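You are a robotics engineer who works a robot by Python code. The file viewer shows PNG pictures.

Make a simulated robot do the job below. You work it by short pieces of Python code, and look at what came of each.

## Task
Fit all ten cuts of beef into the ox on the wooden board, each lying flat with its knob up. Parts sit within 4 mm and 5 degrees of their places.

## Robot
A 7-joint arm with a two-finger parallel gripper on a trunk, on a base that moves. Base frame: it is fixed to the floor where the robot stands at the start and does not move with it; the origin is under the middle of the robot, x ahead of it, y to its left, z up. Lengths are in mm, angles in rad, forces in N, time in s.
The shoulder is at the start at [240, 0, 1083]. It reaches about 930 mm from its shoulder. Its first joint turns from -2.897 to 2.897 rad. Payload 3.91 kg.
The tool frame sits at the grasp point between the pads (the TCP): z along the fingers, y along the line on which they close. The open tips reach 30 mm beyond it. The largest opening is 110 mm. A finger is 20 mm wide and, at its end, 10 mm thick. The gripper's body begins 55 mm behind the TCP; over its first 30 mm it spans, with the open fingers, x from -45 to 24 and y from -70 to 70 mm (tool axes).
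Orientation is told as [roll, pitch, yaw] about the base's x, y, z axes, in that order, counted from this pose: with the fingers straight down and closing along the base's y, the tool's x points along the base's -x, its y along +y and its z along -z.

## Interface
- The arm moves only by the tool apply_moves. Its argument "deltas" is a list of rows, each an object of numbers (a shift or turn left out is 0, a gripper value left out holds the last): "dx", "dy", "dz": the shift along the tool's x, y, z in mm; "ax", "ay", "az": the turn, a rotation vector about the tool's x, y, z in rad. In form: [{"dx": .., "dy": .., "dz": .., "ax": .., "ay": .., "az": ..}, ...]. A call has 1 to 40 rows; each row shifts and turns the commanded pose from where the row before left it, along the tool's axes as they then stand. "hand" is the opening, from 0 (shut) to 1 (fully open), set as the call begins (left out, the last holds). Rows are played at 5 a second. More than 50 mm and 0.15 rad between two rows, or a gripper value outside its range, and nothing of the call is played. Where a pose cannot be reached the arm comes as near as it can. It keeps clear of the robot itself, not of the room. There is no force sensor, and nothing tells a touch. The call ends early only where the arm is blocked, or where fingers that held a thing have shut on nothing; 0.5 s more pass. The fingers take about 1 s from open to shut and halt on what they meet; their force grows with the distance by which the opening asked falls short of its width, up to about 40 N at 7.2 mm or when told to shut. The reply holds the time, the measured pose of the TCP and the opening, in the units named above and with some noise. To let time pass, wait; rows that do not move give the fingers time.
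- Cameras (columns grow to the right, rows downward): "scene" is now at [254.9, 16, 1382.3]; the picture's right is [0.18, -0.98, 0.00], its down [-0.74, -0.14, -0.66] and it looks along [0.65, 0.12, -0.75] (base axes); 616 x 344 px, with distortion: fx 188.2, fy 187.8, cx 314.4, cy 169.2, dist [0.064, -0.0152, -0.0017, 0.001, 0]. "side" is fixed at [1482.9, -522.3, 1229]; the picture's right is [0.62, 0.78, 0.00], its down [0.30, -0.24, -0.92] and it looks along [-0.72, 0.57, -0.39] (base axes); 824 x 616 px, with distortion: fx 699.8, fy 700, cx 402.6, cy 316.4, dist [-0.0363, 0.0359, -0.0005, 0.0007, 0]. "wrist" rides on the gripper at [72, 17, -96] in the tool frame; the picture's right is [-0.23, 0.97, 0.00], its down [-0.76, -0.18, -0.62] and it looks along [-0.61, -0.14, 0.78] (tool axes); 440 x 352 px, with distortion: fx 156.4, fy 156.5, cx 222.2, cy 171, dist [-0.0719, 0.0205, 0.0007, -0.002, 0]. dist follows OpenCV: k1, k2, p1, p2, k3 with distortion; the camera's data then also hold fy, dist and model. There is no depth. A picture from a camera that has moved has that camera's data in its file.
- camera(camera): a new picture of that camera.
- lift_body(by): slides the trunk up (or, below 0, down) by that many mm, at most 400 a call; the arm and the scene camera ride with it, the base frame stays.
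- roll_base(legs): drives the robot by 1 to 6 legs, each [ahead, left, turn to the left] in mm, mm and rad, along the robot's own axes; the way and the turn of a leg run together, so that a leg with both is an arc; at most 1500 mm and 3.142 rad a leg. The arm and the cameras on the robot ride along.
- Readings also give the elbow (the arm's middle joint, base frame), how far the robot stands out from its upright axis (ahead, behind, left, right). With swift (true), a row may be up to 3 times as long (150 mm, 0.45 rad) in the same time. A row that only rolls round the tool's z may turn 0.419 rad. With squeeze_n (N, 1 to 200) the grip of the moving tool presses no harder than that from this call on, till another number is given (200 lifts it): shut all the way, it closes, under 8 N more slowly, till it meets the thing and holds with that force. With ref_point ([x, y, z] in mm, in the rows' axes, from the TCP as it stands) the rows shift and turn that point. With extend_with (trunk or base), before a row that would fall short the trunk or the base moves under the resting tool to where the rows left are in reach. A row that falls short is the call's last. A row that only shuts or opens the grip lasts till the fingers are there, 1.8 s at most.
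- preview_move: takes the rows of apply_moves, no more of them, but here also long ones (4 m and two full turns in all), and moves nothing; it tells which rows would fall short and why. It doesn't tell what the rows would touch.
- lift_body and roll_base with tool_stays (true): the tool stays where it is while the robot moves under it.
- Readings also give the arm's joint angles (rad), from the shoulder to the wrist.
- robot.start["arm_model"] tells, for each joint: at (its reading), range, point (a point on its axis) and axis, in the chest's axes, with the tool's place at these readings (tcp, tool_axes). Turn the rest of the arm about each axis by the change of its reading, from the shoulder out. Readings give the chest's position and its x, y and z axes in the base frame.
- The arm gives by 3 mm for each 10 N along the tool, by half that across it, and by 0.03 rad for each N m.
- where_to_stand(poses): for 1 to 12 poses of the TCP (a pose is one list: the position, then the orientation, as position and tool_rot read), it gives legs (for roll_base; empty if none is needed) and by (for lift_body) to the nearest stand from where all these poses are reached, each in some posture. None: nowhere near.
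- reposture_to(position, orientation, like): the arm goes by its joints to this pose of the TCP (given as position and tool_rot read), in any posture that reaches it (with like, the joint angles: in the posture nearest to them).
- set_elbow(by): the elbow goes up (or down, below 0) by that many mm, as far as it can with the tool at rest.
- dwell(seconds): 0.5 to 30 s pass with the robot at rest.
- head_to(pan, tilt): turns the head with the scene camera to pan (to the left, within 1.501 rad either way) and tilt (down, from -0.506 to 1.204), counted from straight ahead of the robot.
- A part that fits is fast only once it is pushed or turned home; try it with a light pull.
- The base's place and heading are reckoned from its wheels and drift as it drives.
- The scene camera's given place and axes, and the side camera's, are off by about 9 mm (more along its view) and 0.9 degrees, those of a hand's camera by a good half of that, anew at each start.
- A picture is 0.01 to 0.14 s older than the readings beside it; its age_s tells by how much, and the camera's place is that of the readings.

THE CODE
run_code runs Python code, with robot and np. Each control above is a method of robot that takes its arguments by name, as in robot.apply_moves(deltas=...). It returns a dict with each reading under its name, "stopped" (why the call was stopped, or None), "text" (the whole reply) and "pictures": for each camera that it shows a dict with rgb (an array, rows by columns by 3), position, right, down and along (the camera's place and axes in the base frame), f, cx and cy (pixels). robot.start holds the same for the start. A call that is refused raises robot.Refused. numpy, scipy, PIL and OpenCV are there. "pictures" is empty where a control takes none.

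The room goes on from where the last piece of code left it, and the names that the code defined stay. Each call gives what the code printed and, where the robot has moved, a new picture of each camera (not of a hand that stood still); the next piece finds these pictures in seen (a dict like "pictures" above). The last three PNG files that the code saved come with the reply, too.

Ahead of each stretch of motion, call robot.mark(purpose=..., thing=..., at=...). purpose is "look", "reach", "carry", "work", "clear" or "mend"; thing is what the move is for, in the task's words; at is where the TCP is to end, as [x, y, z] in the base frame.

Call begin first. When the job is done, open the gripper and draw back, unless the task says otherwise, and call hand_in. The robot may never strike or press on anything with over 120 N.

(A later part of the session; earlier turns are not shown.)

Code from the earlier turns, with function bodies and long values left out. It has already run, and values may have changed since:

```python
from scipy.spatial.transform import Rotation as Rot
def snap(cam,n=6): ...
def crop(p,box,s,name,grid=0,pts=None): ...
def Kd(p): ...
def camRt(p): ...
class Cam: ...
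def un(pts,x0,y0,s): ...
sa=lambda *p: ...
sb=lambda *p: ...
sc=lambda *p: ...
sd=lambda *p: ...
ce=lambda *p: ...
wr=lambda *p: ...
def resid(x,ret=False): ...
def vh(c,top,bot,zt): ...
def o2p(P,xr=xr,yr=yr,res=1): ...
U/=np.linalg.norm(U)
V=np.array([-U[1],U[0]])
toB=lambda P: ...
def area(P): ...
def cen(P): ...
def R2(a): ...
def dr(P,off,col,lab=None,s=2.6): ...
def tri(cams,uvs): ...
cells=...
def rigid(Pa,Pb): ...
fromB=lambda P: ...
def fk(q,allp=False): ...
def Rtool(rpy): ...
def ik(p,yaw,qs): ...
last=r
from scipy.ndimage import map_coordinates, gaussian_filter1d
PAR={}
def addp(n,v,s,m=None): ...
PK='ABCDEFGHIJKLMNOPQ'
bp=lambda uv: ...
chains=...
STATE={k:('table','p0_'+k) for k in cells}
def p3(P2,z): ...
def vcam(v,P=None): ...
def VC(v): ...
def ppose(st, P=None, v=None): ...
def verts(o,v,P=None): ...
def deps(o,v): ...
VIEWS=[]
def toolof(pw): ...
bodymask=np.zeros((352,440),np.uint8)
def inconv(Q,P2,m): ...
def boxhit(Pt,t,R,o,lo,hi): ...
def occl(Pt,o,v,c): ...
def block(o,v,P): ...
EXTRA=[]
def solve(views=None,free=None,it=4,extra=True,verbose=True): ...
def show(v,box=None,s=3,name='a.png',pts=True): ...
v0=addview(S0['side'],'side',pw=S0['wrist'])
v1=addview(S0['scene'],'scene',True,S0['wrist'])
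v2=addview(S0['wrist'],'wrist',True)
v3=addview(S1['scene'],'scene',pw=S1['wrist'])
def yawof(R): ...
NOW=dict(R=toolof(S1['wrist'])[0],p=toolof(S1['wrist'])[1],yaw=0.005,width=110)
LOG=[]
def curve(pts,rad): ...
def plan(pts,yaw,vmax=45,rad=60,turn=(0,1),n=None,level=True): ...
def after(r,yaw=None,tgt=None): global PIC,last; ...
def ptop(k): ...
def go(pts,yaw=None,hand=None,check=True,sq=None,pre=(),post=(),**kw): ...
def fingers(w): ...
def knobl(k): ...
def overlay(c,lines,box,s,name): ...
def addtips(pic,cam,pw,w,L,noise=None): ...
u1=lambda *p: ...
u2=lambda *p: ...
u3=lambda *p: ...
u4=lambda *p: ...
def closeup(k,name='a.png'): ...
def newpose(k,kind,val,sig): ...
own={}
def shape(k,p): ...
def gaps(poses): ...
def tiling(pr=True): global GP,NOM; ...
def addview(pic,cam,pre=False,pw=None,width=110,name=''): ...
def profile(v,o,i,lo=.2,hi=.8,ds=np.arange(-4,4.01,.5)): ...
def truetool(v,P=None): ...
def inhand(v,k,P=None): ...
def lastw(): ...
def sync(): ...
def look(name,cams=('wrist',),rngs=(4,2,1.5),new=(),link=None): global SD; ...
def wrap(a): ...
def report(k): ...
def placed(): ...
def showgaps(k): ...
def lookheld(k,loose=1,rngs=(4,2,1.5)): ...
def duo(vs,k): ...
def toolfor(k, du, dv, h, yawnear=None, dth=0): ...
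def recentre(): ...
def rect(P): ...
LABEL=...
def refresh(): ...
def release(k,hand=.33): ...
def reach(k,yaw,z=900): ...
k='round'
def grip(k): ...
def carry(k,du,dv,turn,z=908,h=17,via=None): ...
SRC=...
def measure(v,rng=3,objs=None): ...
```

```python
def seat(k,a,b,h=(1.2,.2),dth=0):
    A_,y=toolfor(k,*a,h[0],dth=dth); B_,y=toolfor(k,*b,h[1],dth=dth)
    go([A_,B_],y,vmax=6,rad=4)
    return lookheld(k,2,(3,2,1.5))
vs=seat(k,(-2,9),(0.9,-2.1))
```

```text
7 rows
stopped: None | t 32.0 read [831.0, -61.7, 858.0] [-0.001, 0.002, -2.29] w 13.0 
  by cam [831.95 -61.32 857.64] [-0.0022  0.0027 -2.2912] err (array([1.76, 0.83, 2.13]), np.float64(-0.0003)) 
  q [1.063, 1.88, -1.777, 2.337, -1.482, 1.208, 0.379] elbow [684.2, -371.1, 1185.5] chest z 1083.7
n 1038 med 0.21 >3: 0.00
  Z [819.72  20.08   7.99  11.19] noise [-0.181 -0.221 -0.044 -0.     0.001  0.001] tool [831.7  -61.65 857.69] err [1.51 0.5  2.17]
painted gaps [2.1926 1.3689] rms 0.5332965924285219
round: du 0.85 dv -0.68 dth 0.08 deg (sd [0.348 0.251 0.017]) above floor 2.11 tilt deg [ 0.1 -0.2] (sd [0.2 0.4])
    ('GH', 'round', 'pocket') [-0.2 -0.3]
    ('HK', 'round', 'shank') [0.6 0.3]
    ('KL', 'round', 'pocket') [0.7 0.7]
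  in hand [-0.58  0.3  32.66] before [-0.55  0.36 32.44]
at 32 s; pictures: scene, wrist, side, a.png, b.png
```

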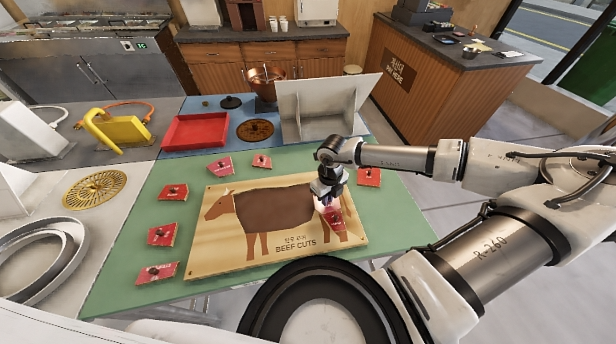

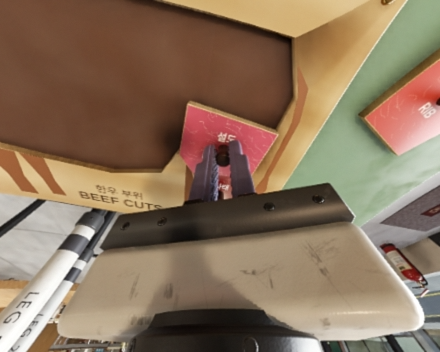

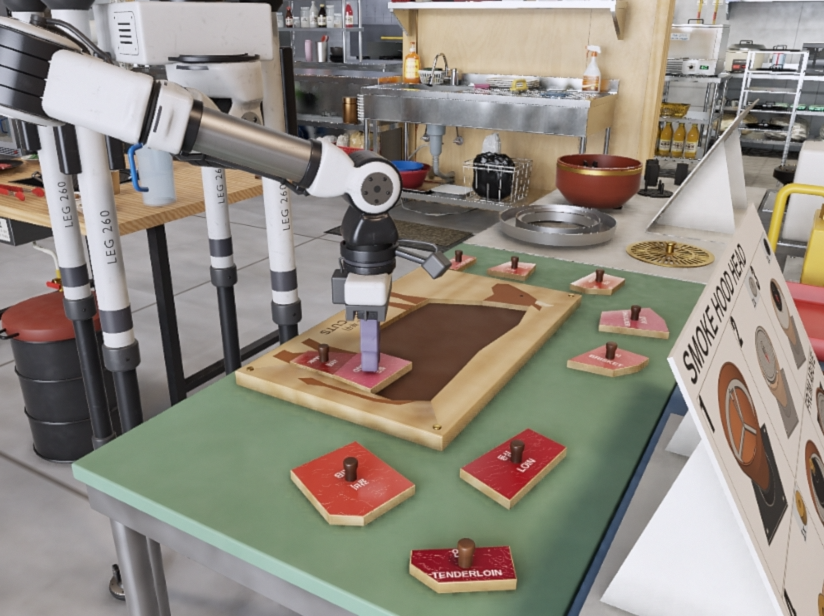

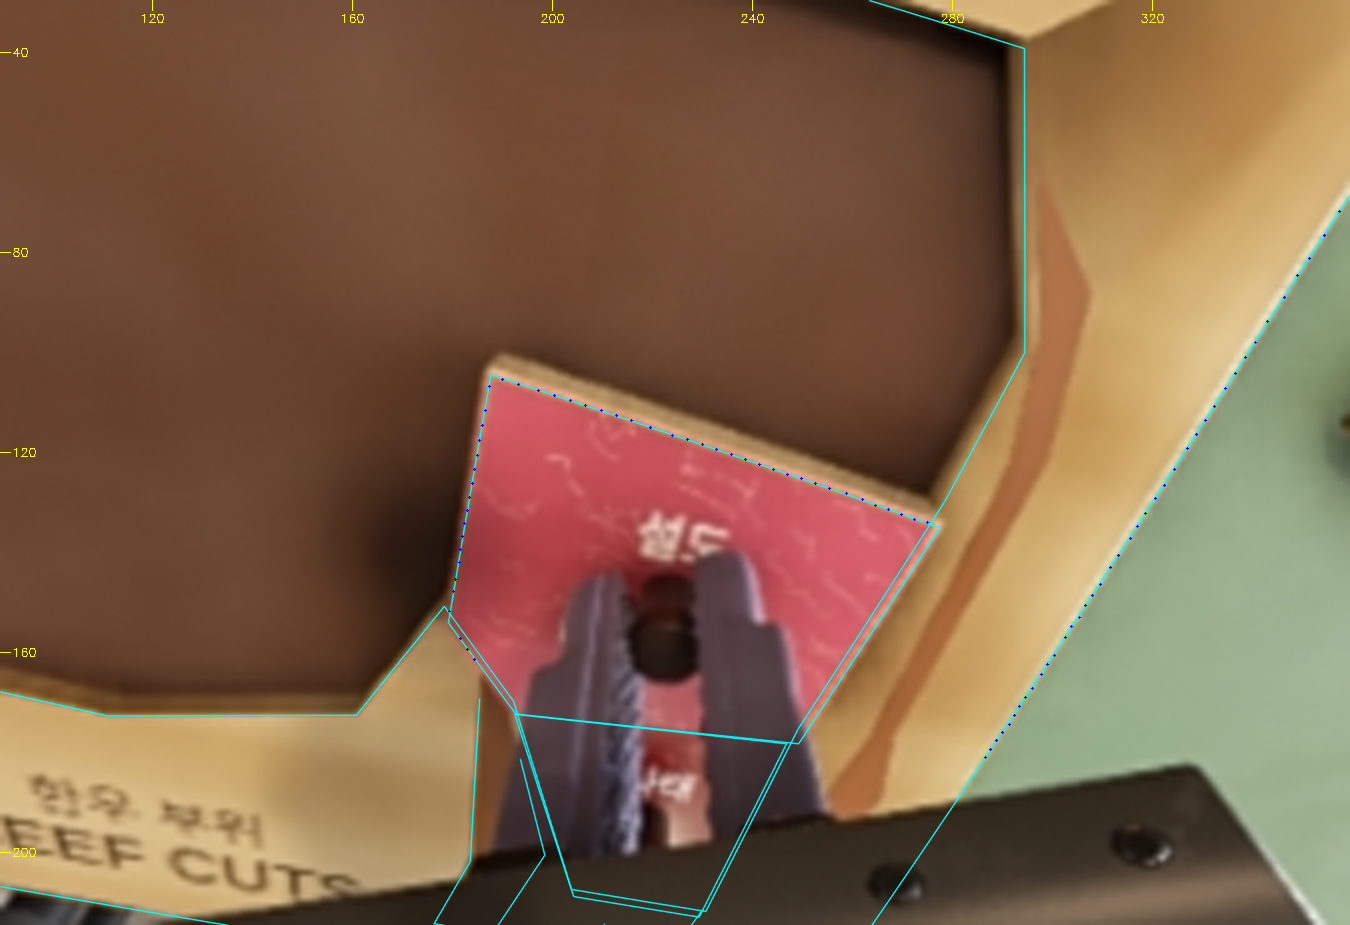

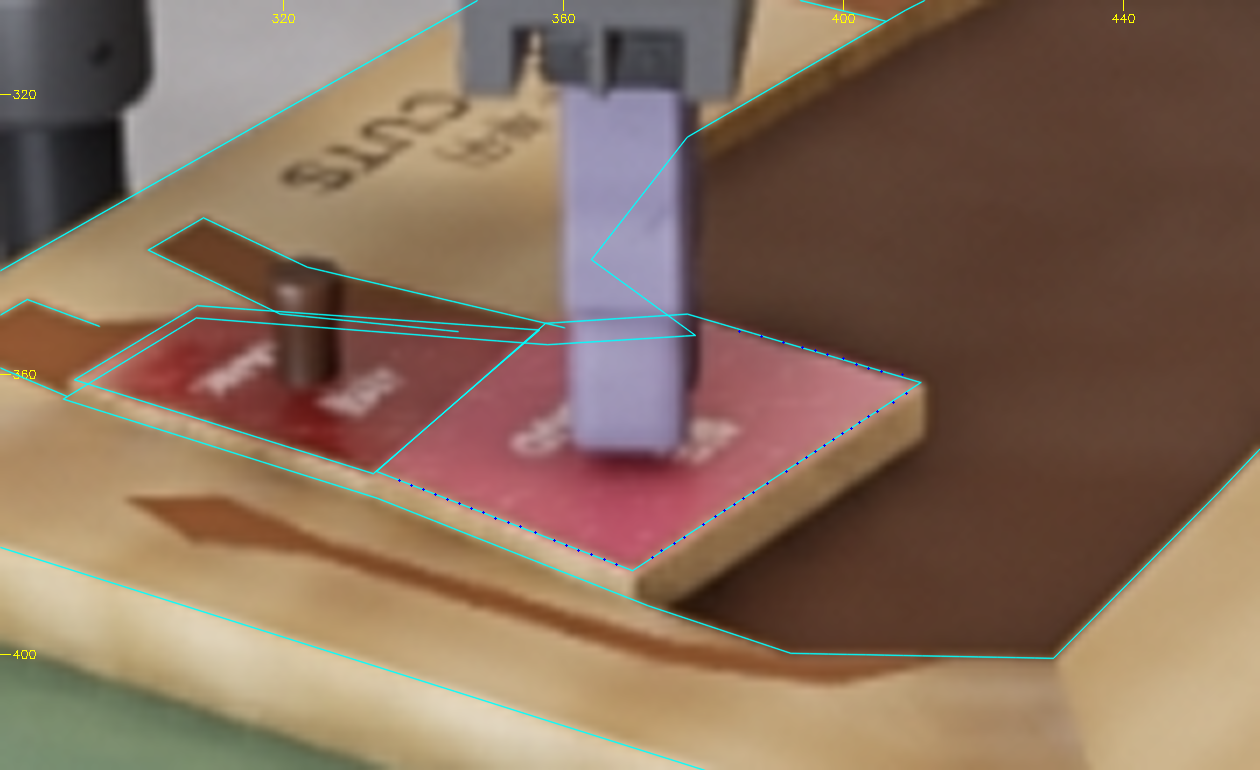

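```python
CHAIN=[]; TC=[np.eye(3),np.zeros(3)]
def play(rows,**a):
    r=robot.apply_moves(deltas=rows,**a)
    for w in rows:
        TC[1]=TC[1]+TC[0]@[w.get(q,0) for q in('dx','dy','dz')]; TC[0]=TC[0]@Rot.from_rotvec([w.get(q,0) for q in('ax','ay','az')]).as_matrix()
    CHAIN.append((TC[0].copy(),TC[1].copy(),len(VIEWS))); return r
CHAIN.append((np.eye(3),np.zeros(3),len(VIEWS)-2))
def go(pts,yaw=None,hand=None,check=True,pre=(),post=(),**kw):
    yaw=NOW['yaw'] if yaw is None else yaw
    rows=list(pre)+plan(pts,yaw,**kw)+list(post)
    if check:
        pv=robot.preview_move(deltas=rows)
        if 'every row is in reach' not in pv['text']: raise RuntimeError(pv['text'])
    r=play(rows,**({} if hand is None else dict(hand=hand))); print(len(rows),'rows'); after(r,yaw,np.array(pts[-1],float)); return r
def grip(k):
    e=inhand(lastw(),k)[1]-[0,0,32.8]
    rows=[{}] if np.abs(e).max()<1.0 else [dict(dx=float(e[0]),dy=float(e[1]),dz=float(e[2])),{},{}]
    r=play(rows,hand=0); after(r)
    n=newpose(k,'table',PAR[STATE[k][1]],[3,3,.05])
    vs=look('grip '+k,('wrist','side'),(2.5,1.5),[n]); print('knob in tool',inhand(vs[0],k)[1]); recentre(); tiling(False)
    assert 11<NOW['width']<14.5
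    return vs
def nudge(k,du,dv,dz,dth=0,n=2):
    T=NOW['p']+np.r_[du*U+dv*V,dz]
    robot.mark(purpose='work',thing=LABEL[k]+' cut of beef',at=list(T))
    go([T],NOW['yaw']+np.radians(dth),n=n,level=False); return lookheld(k,2,(2,1.5))
vs=nudge(k,-.1,-1.2,-2.6)
```

```text
2 rows
stopped: None | t 32.5 read [828.7, -62.0, 856.3] [0.0, 0.003, -2.29] w 13.0 
  by cam [830.36 -61.93 855.35] [-0.0006  0.0022 -2.2885] err (array([-0.19,  0.06,  0.26]), np.float64(0.0018)) 
  q [1.061, 1.878, -1.782, 2.339, -1.489, 1.206, 0.382] elbow [681.6, -370.3, 1186.9] chest z 1083.8
n 1078 med 0.21 >3: 0.00
  Z [819.72  20.1    7.99  11.19] noise [ 0.362  0.012  0.424  0.001  0.    -0.003] tool [830.57 -61.64 855.75] err [0.02 0.35 0.66]
painted gaps [2.1972 1.3755] rms 0.5325148126802742
round: du 0.42 dv -1.62 dth 0.03 deg (sd [0.265 0.239 0.017]) above floor 0.15 tilt deg [ 0.1 -0.1] (sd [0.2 0.4])
    ('GH', 'round', 'pocket') [ 0.1 -0. ]
    ('HK', 'round', 'shank') [-0.3 -0.6]
    ('KL', 'round', 'pocket') [-0.3 -0.2]
  in hand [-0.53  0.28 32.67] before [-0.54  0.29 32.66]
at 33 s; pictures: scene, wrist, side, a.png, b.png
```

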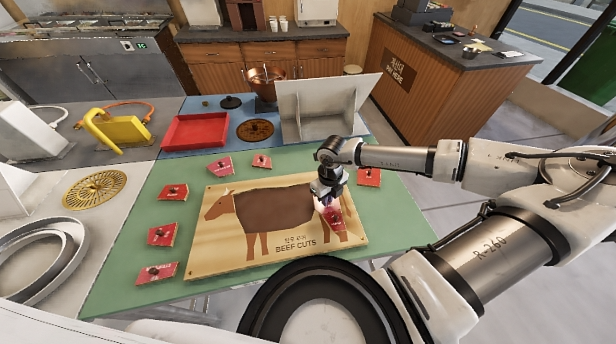

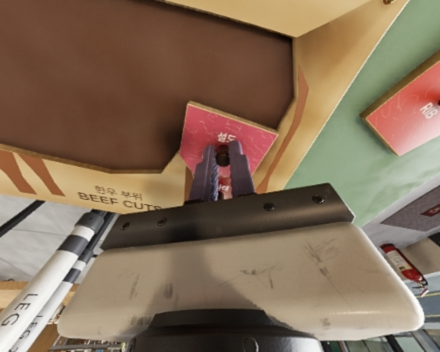

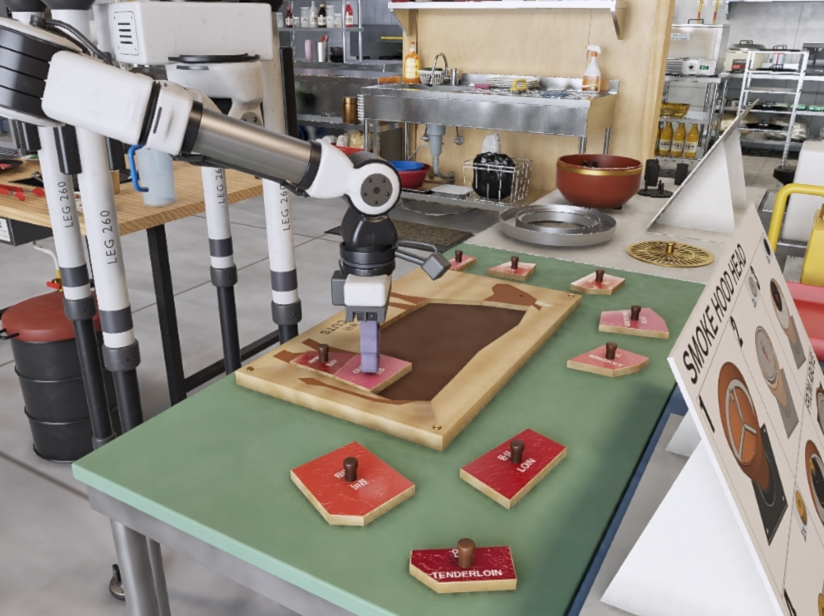

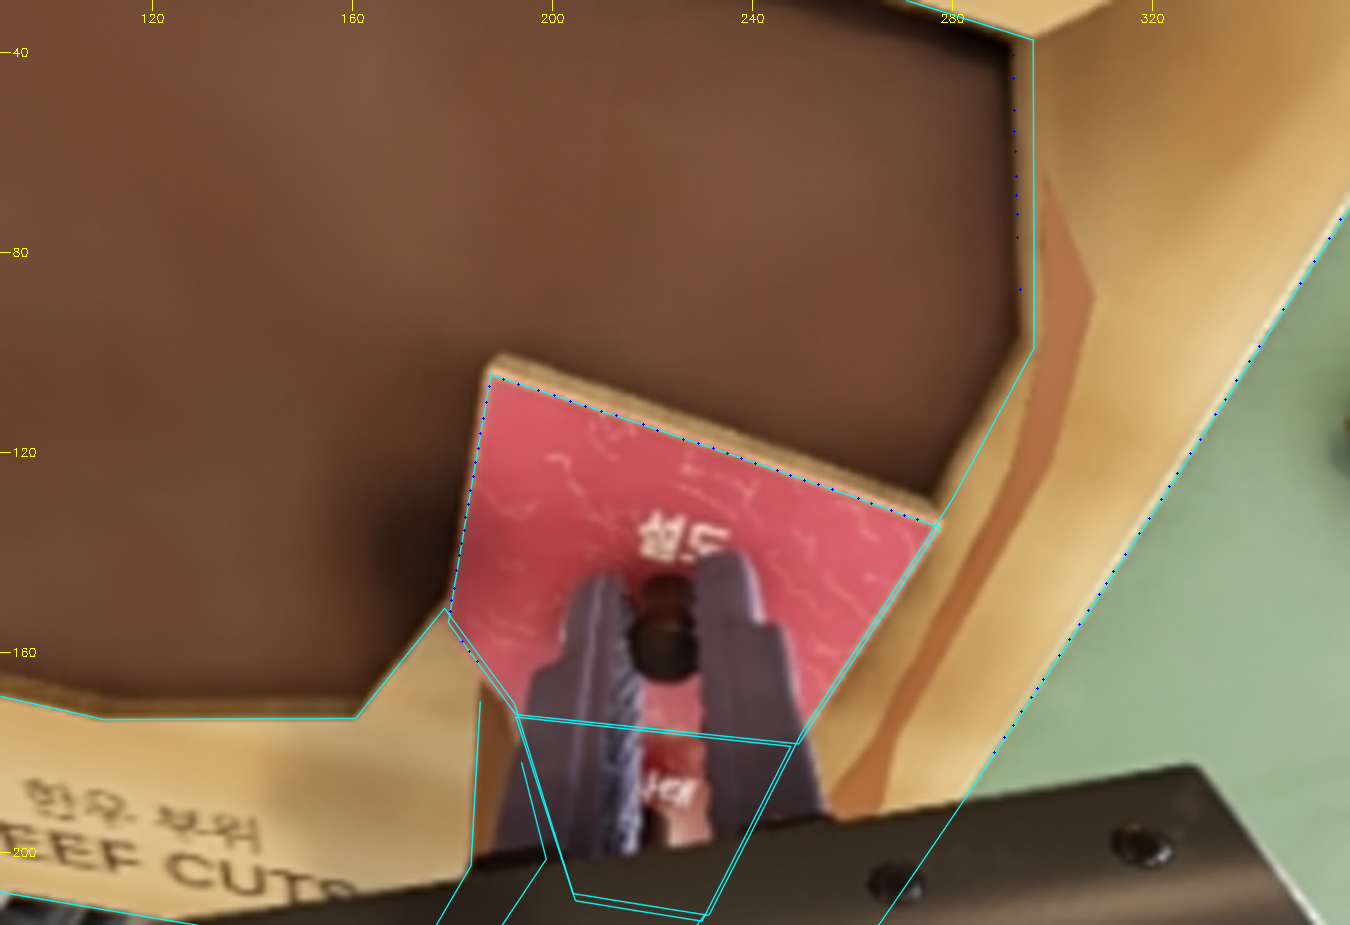

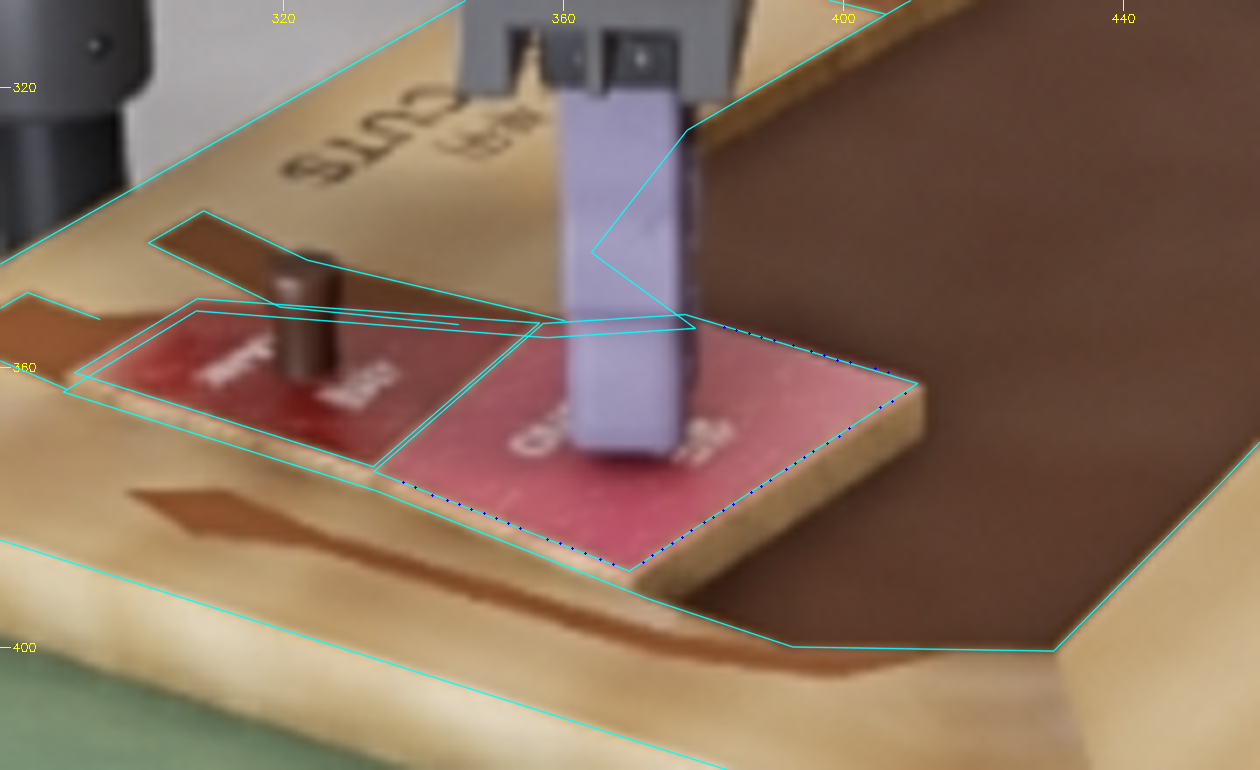

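```python
def release(k,hand=.33):
    robot.mark(purpose='clear',thing=LABEL[k]+' cut of beef',at=list(NOW['p']))
    r=play([{}],hand=hand); after(r)
    vs=look('released '+k,('wrist','side'),(2,1.5),refresh()); recentre(); tiling(False)
    for j in placed(): report(j)
    showgaps(k); duo(vs,k); return vs
def reach(k,yaw,z=900):
    G=ptop(k)+[0,0,33.5]
    robot.mark(purpose='reach',thing=LABEL[k]+' cut of beef',at=list(G))
    go([np.r_[NOW['p'][:2],z+8],np.r_[G[:2],z],G],np.radians(yaw),rad=25,vmax=45,turn=(.15,.85))
    vs=look('at '+k,('wrist','side'),new=[n for kind,n in STATE.values() if kind=='pocket']); recentre(); tiling(False)
    for j in placed(): report(j)
    print('knob in tool',inhand(vs[0],k)[1]); closeup(k,'c.png'); show(vs[0],(60,0,400,215),4,'a.png'); show(vs[1],(270,280,550,415),5,'b.png'); return vs
vs=release(k)
k='rump'; vs=reach(k,-77)
```

```text
stopped: None | t 33.5 read [827.6, -62.4, 853.9] [0.0, 0.003, -2.289] w 36.7 
  by cam [830.01 -62.16 852.24] [-0.0006  0.0037 -2.2894] err None 
  q [1.063, 1.876, -1.787, 2.346, -1.496, 1.203, 0.387] elbow [682.8, -371.1, 1184.6] chest z 1083.7
n 1092 med 0.21 >3: 0.00
  Z [819.71  20.07   7.99  11.17] noise [ 0.082 -0.322  0.173 -0.001 -0.     0.   ] tool [830.11 -62.58 852.45] err None
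painted gaps [2.2011 1.3729] rms 0.5328614065252711
round: du 0.12 dv -1.44 dth 0.21 deg (sd [0.31  0.256 0.017])
shank: du -0.96 dv -0.65 dth 0.34 deg (sd [0.652 0.411 0.018])
    ('GH', 'round', 'pocket') [0.5 0.2]
    ('HK', 'round', 'shank') [ 0. -0.]
    ('KL', 'round', 'pocket') [-0.3 -0.3]
20 rows
stopped: None | t 37.9 read [775.7, 471.0, 844.6] [-0.006, -0.005, -1.346] w 36.7 
  by cam [777.61 471.38 844.76] [-0.006  -0.0049 -1.3464] err (array([-3.04, -1.14,  0.45]), np.float64(-0.0025)) 
  q [-0.492, 1.642, -1.777, 1.21, -1.424, 1.41, -0.11] elbow [783.0, 114.4, 1104.3] chest z 1084.1
n 1112 med 0.21 >3: 0.00
  Z [819.72  20.09   7.98  11.18] noise [-0.035  0.093 -0.086  0.    -0.001 -0.   ] tool [777.6  471.51 844.64] err [-3.05 -1.01  0.34]
painted gaps [2.1333 1.3494] rms 0.5453122661116214
round: du 0.18 dv -1.42 dth 0.21 deg (sd [0.281 0.23  0.017])
shank: du -0.94 dv -0.78 dth 0.41 deg (sd [0.585 0.367 0.017])
knob in tool [ 0.1299  3.3051 33.8165]
at 38 s; pictures: scene, wrist, side, c.png, a.png, b.png
```

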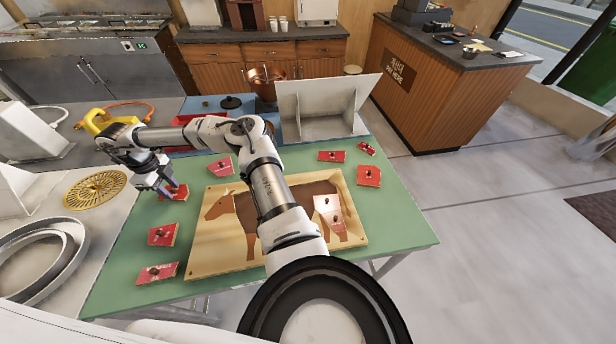

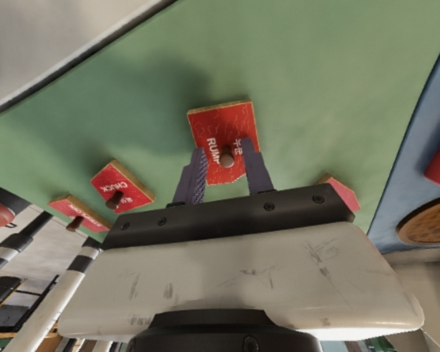

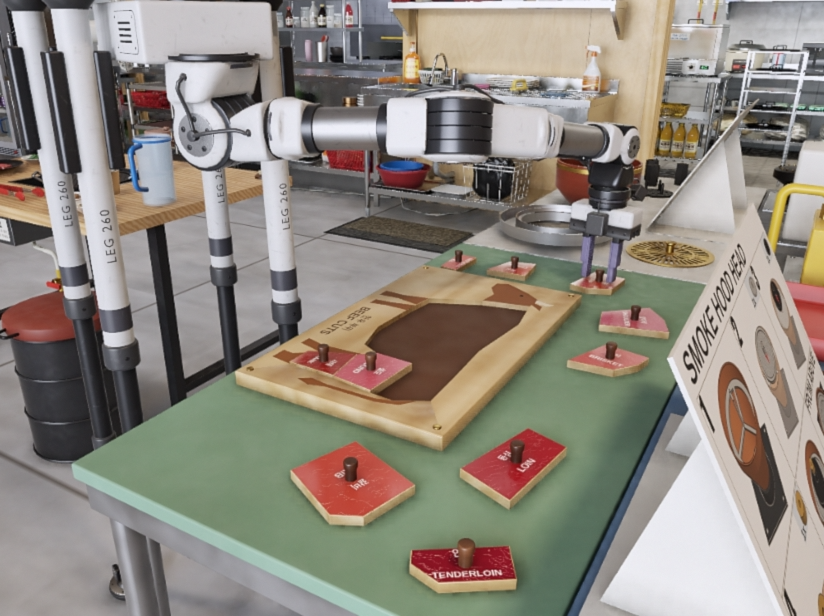

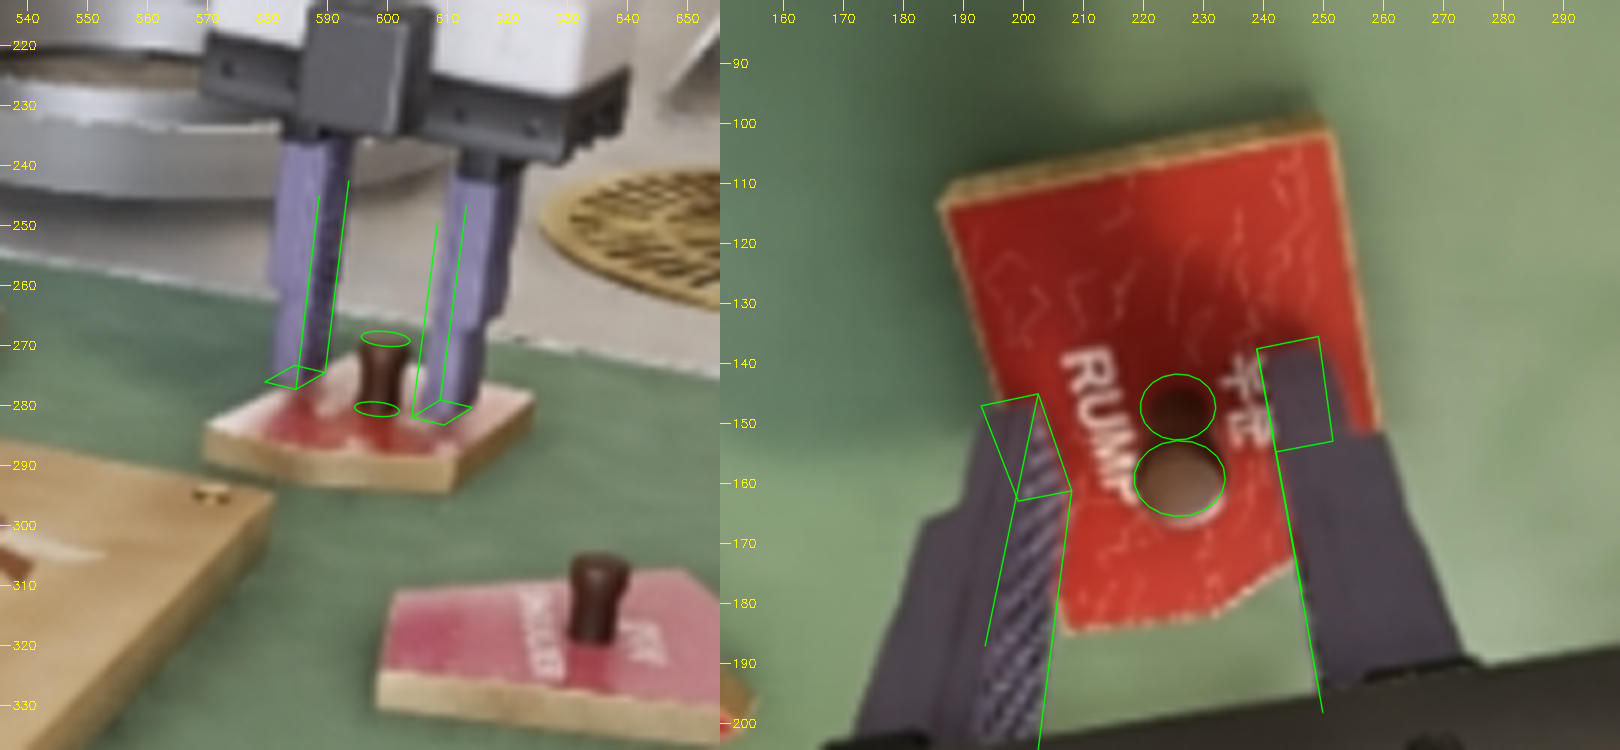

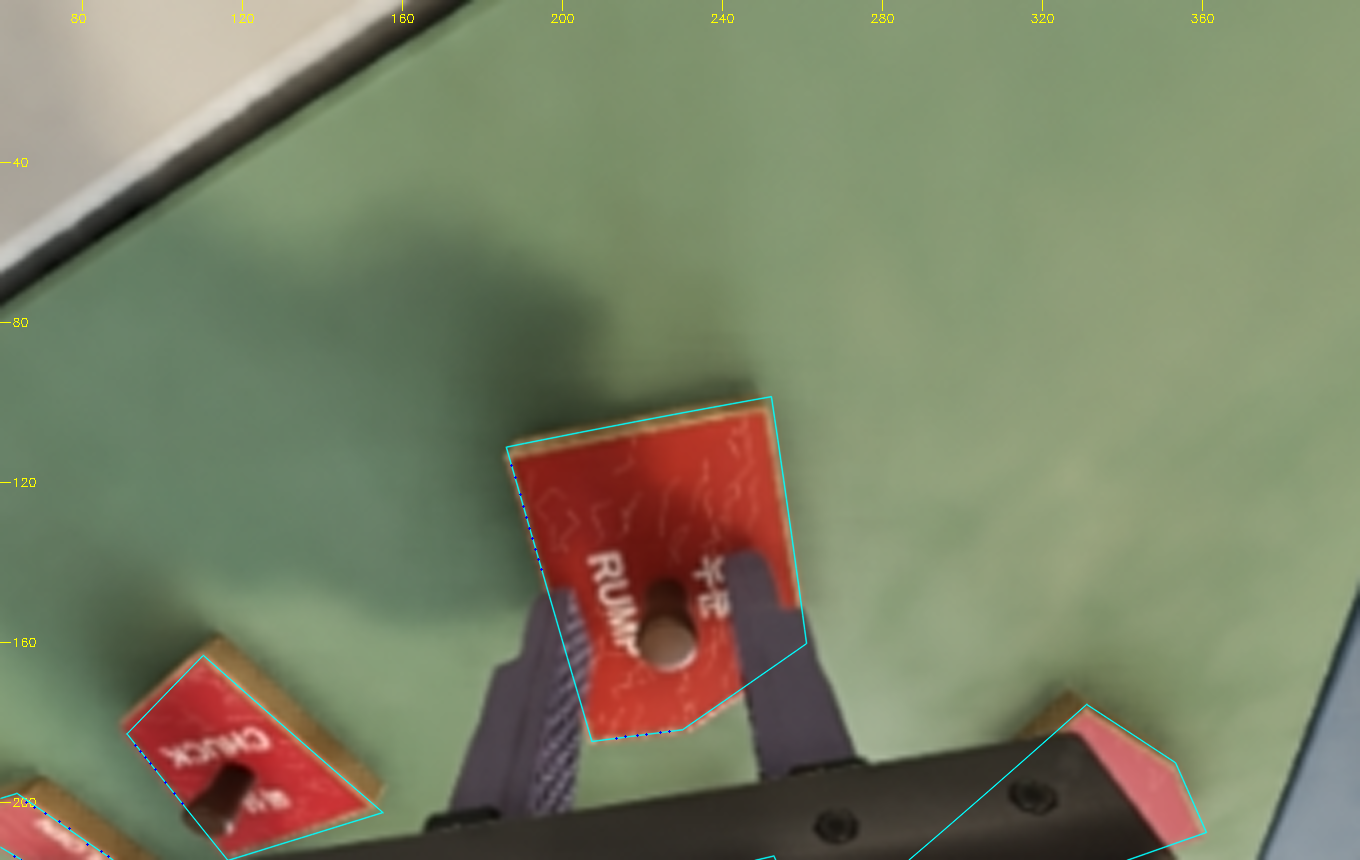

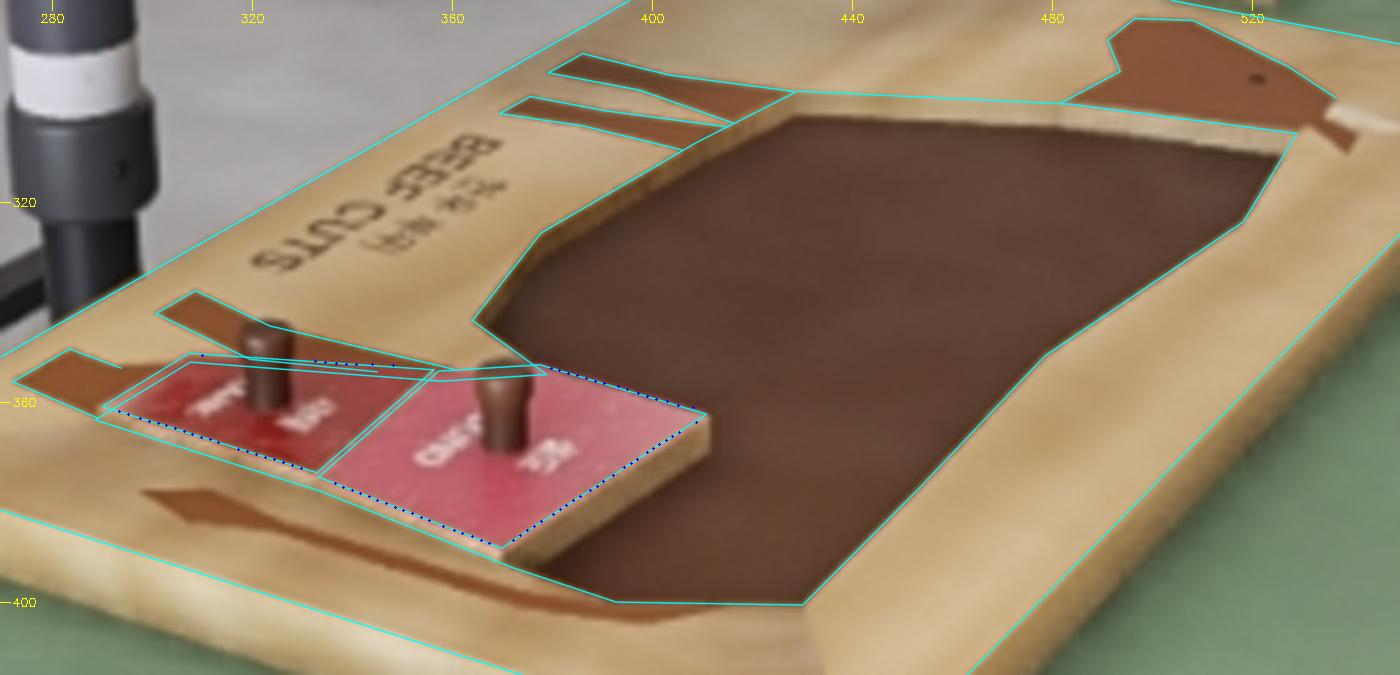

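```python
SRC=SRC.replace("*(1.3 if v['cam']=='scene' else 1)","*((4 if o in cells else 1.5) if v['cam']=='scene' else 1)*(2 if (o in cells and np.linalg.norm(mid-c.t)/c.K[0,0]>1.7) else 1)")
exec(SRC)
def remeasure(rng=1.5):
    for v in VIEWS:
        if v['cam']!='side' or v is v0: measure(v,rng)
        elif v['meas']: measure(v,rng,list(v['meas']))
remeasure()
for rng in (4,2.5,1.5):
    measure(vs[0],rng); SD=solve(it=2); recentre()
remeasure(); SD=solve(it=2); recentre(); sync(); tiling()
print('knob in tool',inhand(vs[0],k)[1]); show(vs[0],(40,60,400,240),4,'a.png')
def look(name,cams=('wrist',),rngs=(4,2.5,1.5),new=(),link=None,shapes=False):
    global SD
    vs=[addview(PIC[c],c,pw=PIC['wrist'],width=NOW['width'],name=name) for c in cams]
    if link: link(vs[0])
    fr=[v['noise'] for v in vs if v.get('noise')]+list(new)
    for rng in rngs:
        for v in vs:
            if v['cam']=='side':
                v['pts']={}; ob=[k for k in STATE if STATE[k][1] in new]
                if ob: measure(v,min(rng,2 if name.startswith('at ') else 3),ob)
            else: measure(v,rng)
        if name.startswith('at '): solve(None,fr+['sh_'+name[3:],'p0_'+name[3:]],it=2,verbose=False)
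        else: solve(vs,fr,it=2,verbose=False)
    SD=solve(it=2); sync()
    print('  Z',PAR['Z'].round(2),'noise',PAR[vs[0]['noise']].round(3),'tool',NOW['p'].round(2),'err',None if LOG[-1][2] is None else (NOW['p']-LOG[-1][2]).round(2))
    return vs
```

```text
n 1152 med 0.17 >3: 0.00
n 1152 med 0.17 >3: 0.00
n 1150 med 0.17 >3: 0.00
n 1144 med 0.16 >3: 0.00
painted gaps [2.2015 1.415 ] rms 0.3488415553415326
('Gg', 'round', 'rump') [2.5 2.1]
('GH', 'round', 'pocket') [1.7 1.6]
('HK', 'round', 'shank') [2.4 2.4]
('KL', 'round', 'pocket') [1.  1.3]
('Lf', 'round', 'brisket') [2.2 2.4]
('fg', 'round', 'tender') [2.5 2.7]
('NO', 'rib', 'pocket') [1.3 1.9]
('Ob', 'rib', 'shoulder') [2.3 1.9]
('bc', 'rib', 'loin') [2.5 2.5]
('ce', 'rib', 'tender') [2.2 1.5]
('Ne', 'rib', 'brisket') [2.2 2.3]
('IJ', 'shank', 'pocket') [1.5 1.6]
('JK', 'shank', 'pocket') [1.9 1.5]
('HI', 'shank', 'pocket') [1.5 1.8]
('BC', 'loin', 'pocket') [1.5 2. ]
('Cd', 'loin', 'strip') [1.7 2.2]
('cd', 'loin', 'tender') [2.7 2.3]
('ab', 'loin', 'shoulder') [2.1 2.2]
('Ba', 'loin', 'neck') [3.2 2. ]
('dh', 'tender', 'strip') [2.  1.9]
('gh', 'tender', 'rump') [2. 2.]
('ef', 'tender', 'brisket') [2.3 1.9]
('LM', 'brisket', 'pocket') [1.4 1.5]
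('MN', 'brisket', 'pocket') [1.3 1.4]
('PQ', 'shoulder', 'pocket') [2. 1.]
('Qa', 'shoulder', 'neck') [2.  1.8]
('OP', 'shoulder', 'pocket') [1.1 1.2]
('Dh', 'rump', 'strip') [2.3 1.3]
('DE', 'rump', 'pocket') [1.3 1.8]
('EF', 'rump', 'pocket') [1.8 0.9]
('FG', 'rump', 'pocket') [0.5 1.1]
('AQ', 'neck', 'pocket') [1.6 1.4]
('AB', 'neck', 'pocket') [1.3 1.1]
('CD', 'strip', 'pocket') [1.3 1. ]
knob in tool [-0.4871  2.9484 33.7138]
at 38 s; pictures: a.png
```

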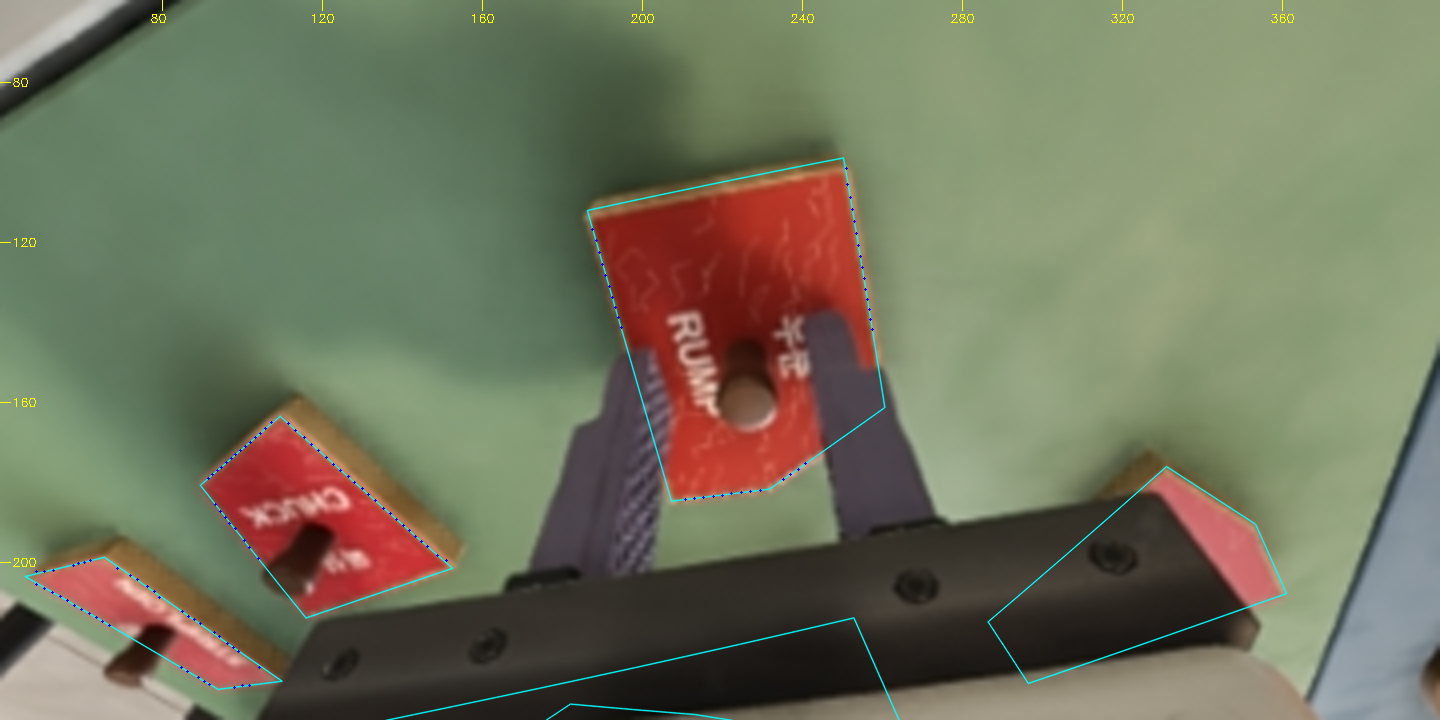

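```python
def refit(k,v):
    global SD
    for w in (v1,v2,v3): w['meas'].pop(k,None); w['state'].pop(k,None)
    for rng in (4,2.5,1.5):
        measure(v,rng); SD=solve(None,[v['noise'],'sh_'+k,'p0_'+k],it=5,verbose=False); recentre()
    SD=solve(it=2); sync(); tiling(False)
refit(k,vs[0]); show(vs[0],(140,60,320,210),5,'c.png'); print('knob in tool',inhand(vs[0],k)[1])
vs=grip(k)
vs=carry(k,-2.2,-0.9,8,z=895,h=15)
```

```text
n 1136 med 0.16 >3: 0.00
painted gaps [2.221  1.4281] rms 0.3649513171999573
knob in tool [-0.3869  2.9592 33.7179]
stopped: None | t 38.6 read [780.0, 471.6, 843.9] [-0.005, -0.005, -1.347] w 12.9 
  by cam [783.26 473.28 843.28] [-0.0047 -0.0041 -1.3458] err None 
  q [-0.494, 1.641, -1.775, 1.196, -1.424, 1.412, -0.12] elbow [784.8, 114.8, 1104.0] chest z 1084.1
n 1146 med 0.17 >3: 0.00
  Z [819.77  20.15   7.98  11.21] noise [-0.205  0.124  0.182 -0.     0.001 -0.   ] tool [782.93 473.38 843.48] err None
knob in tool [-0.2546 -2.18   32.6597]
painted gaps [2.2077 1.4383] rms 0.3675874638894111
[893.5112 -37.5578 870.6611] -69.52036445030953
25 rows
stopped: None | t 43.9 read [892.5, -38.5, 869.4] [0.008, 0.003, -1.213] w 12.7 
  by cam [892.34 -37.68 868.24] [ 0.0072  0.002  -1.2144] err (array([-1.17, -0.13, -2.42]), np.float64(-0.0011)) 
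  q [0.942, 1.761, -1.7, 2.136, -1.482, 1.354, -0.75] elbow [722.5, -352.2, 1144.9] chest z 1083.8
n 1182 med 0.17 >3: 0.00
  Z [819.71  20.15   7.98  11.22] noise [-0.036  0.238  0.841 -0.002  0.001  0.002] tool [892.33 -37.6  869.2 ] err [-1.18 -0.04 -1.46]
painted gaps [2.1978 1.4603] rms 0.37010193692913634
rump: du -2.68 dv -0.63 dth -0.66 deg (sd [1.059 1.177 0.033]) above floor 13.03 tilt deg [1.3 0.1] (sd [0.9 0.6])
    ('Gg', 'round', 'rump') [2.4 0.6]
    ('DE', 'rump', 'pocket') [0.8 1.8]
    ('EF', 'rump', 'pocket') [3.4 3.1]
    ('FG', 'rump', 'pocket') [2.6 3.3]
  in hand [-0.06 -0.99 33.21] before [-0.3  -0.94 33.12]
at 44 s; pictures: scene, wrist, side, c.png, a.png, b.png
```

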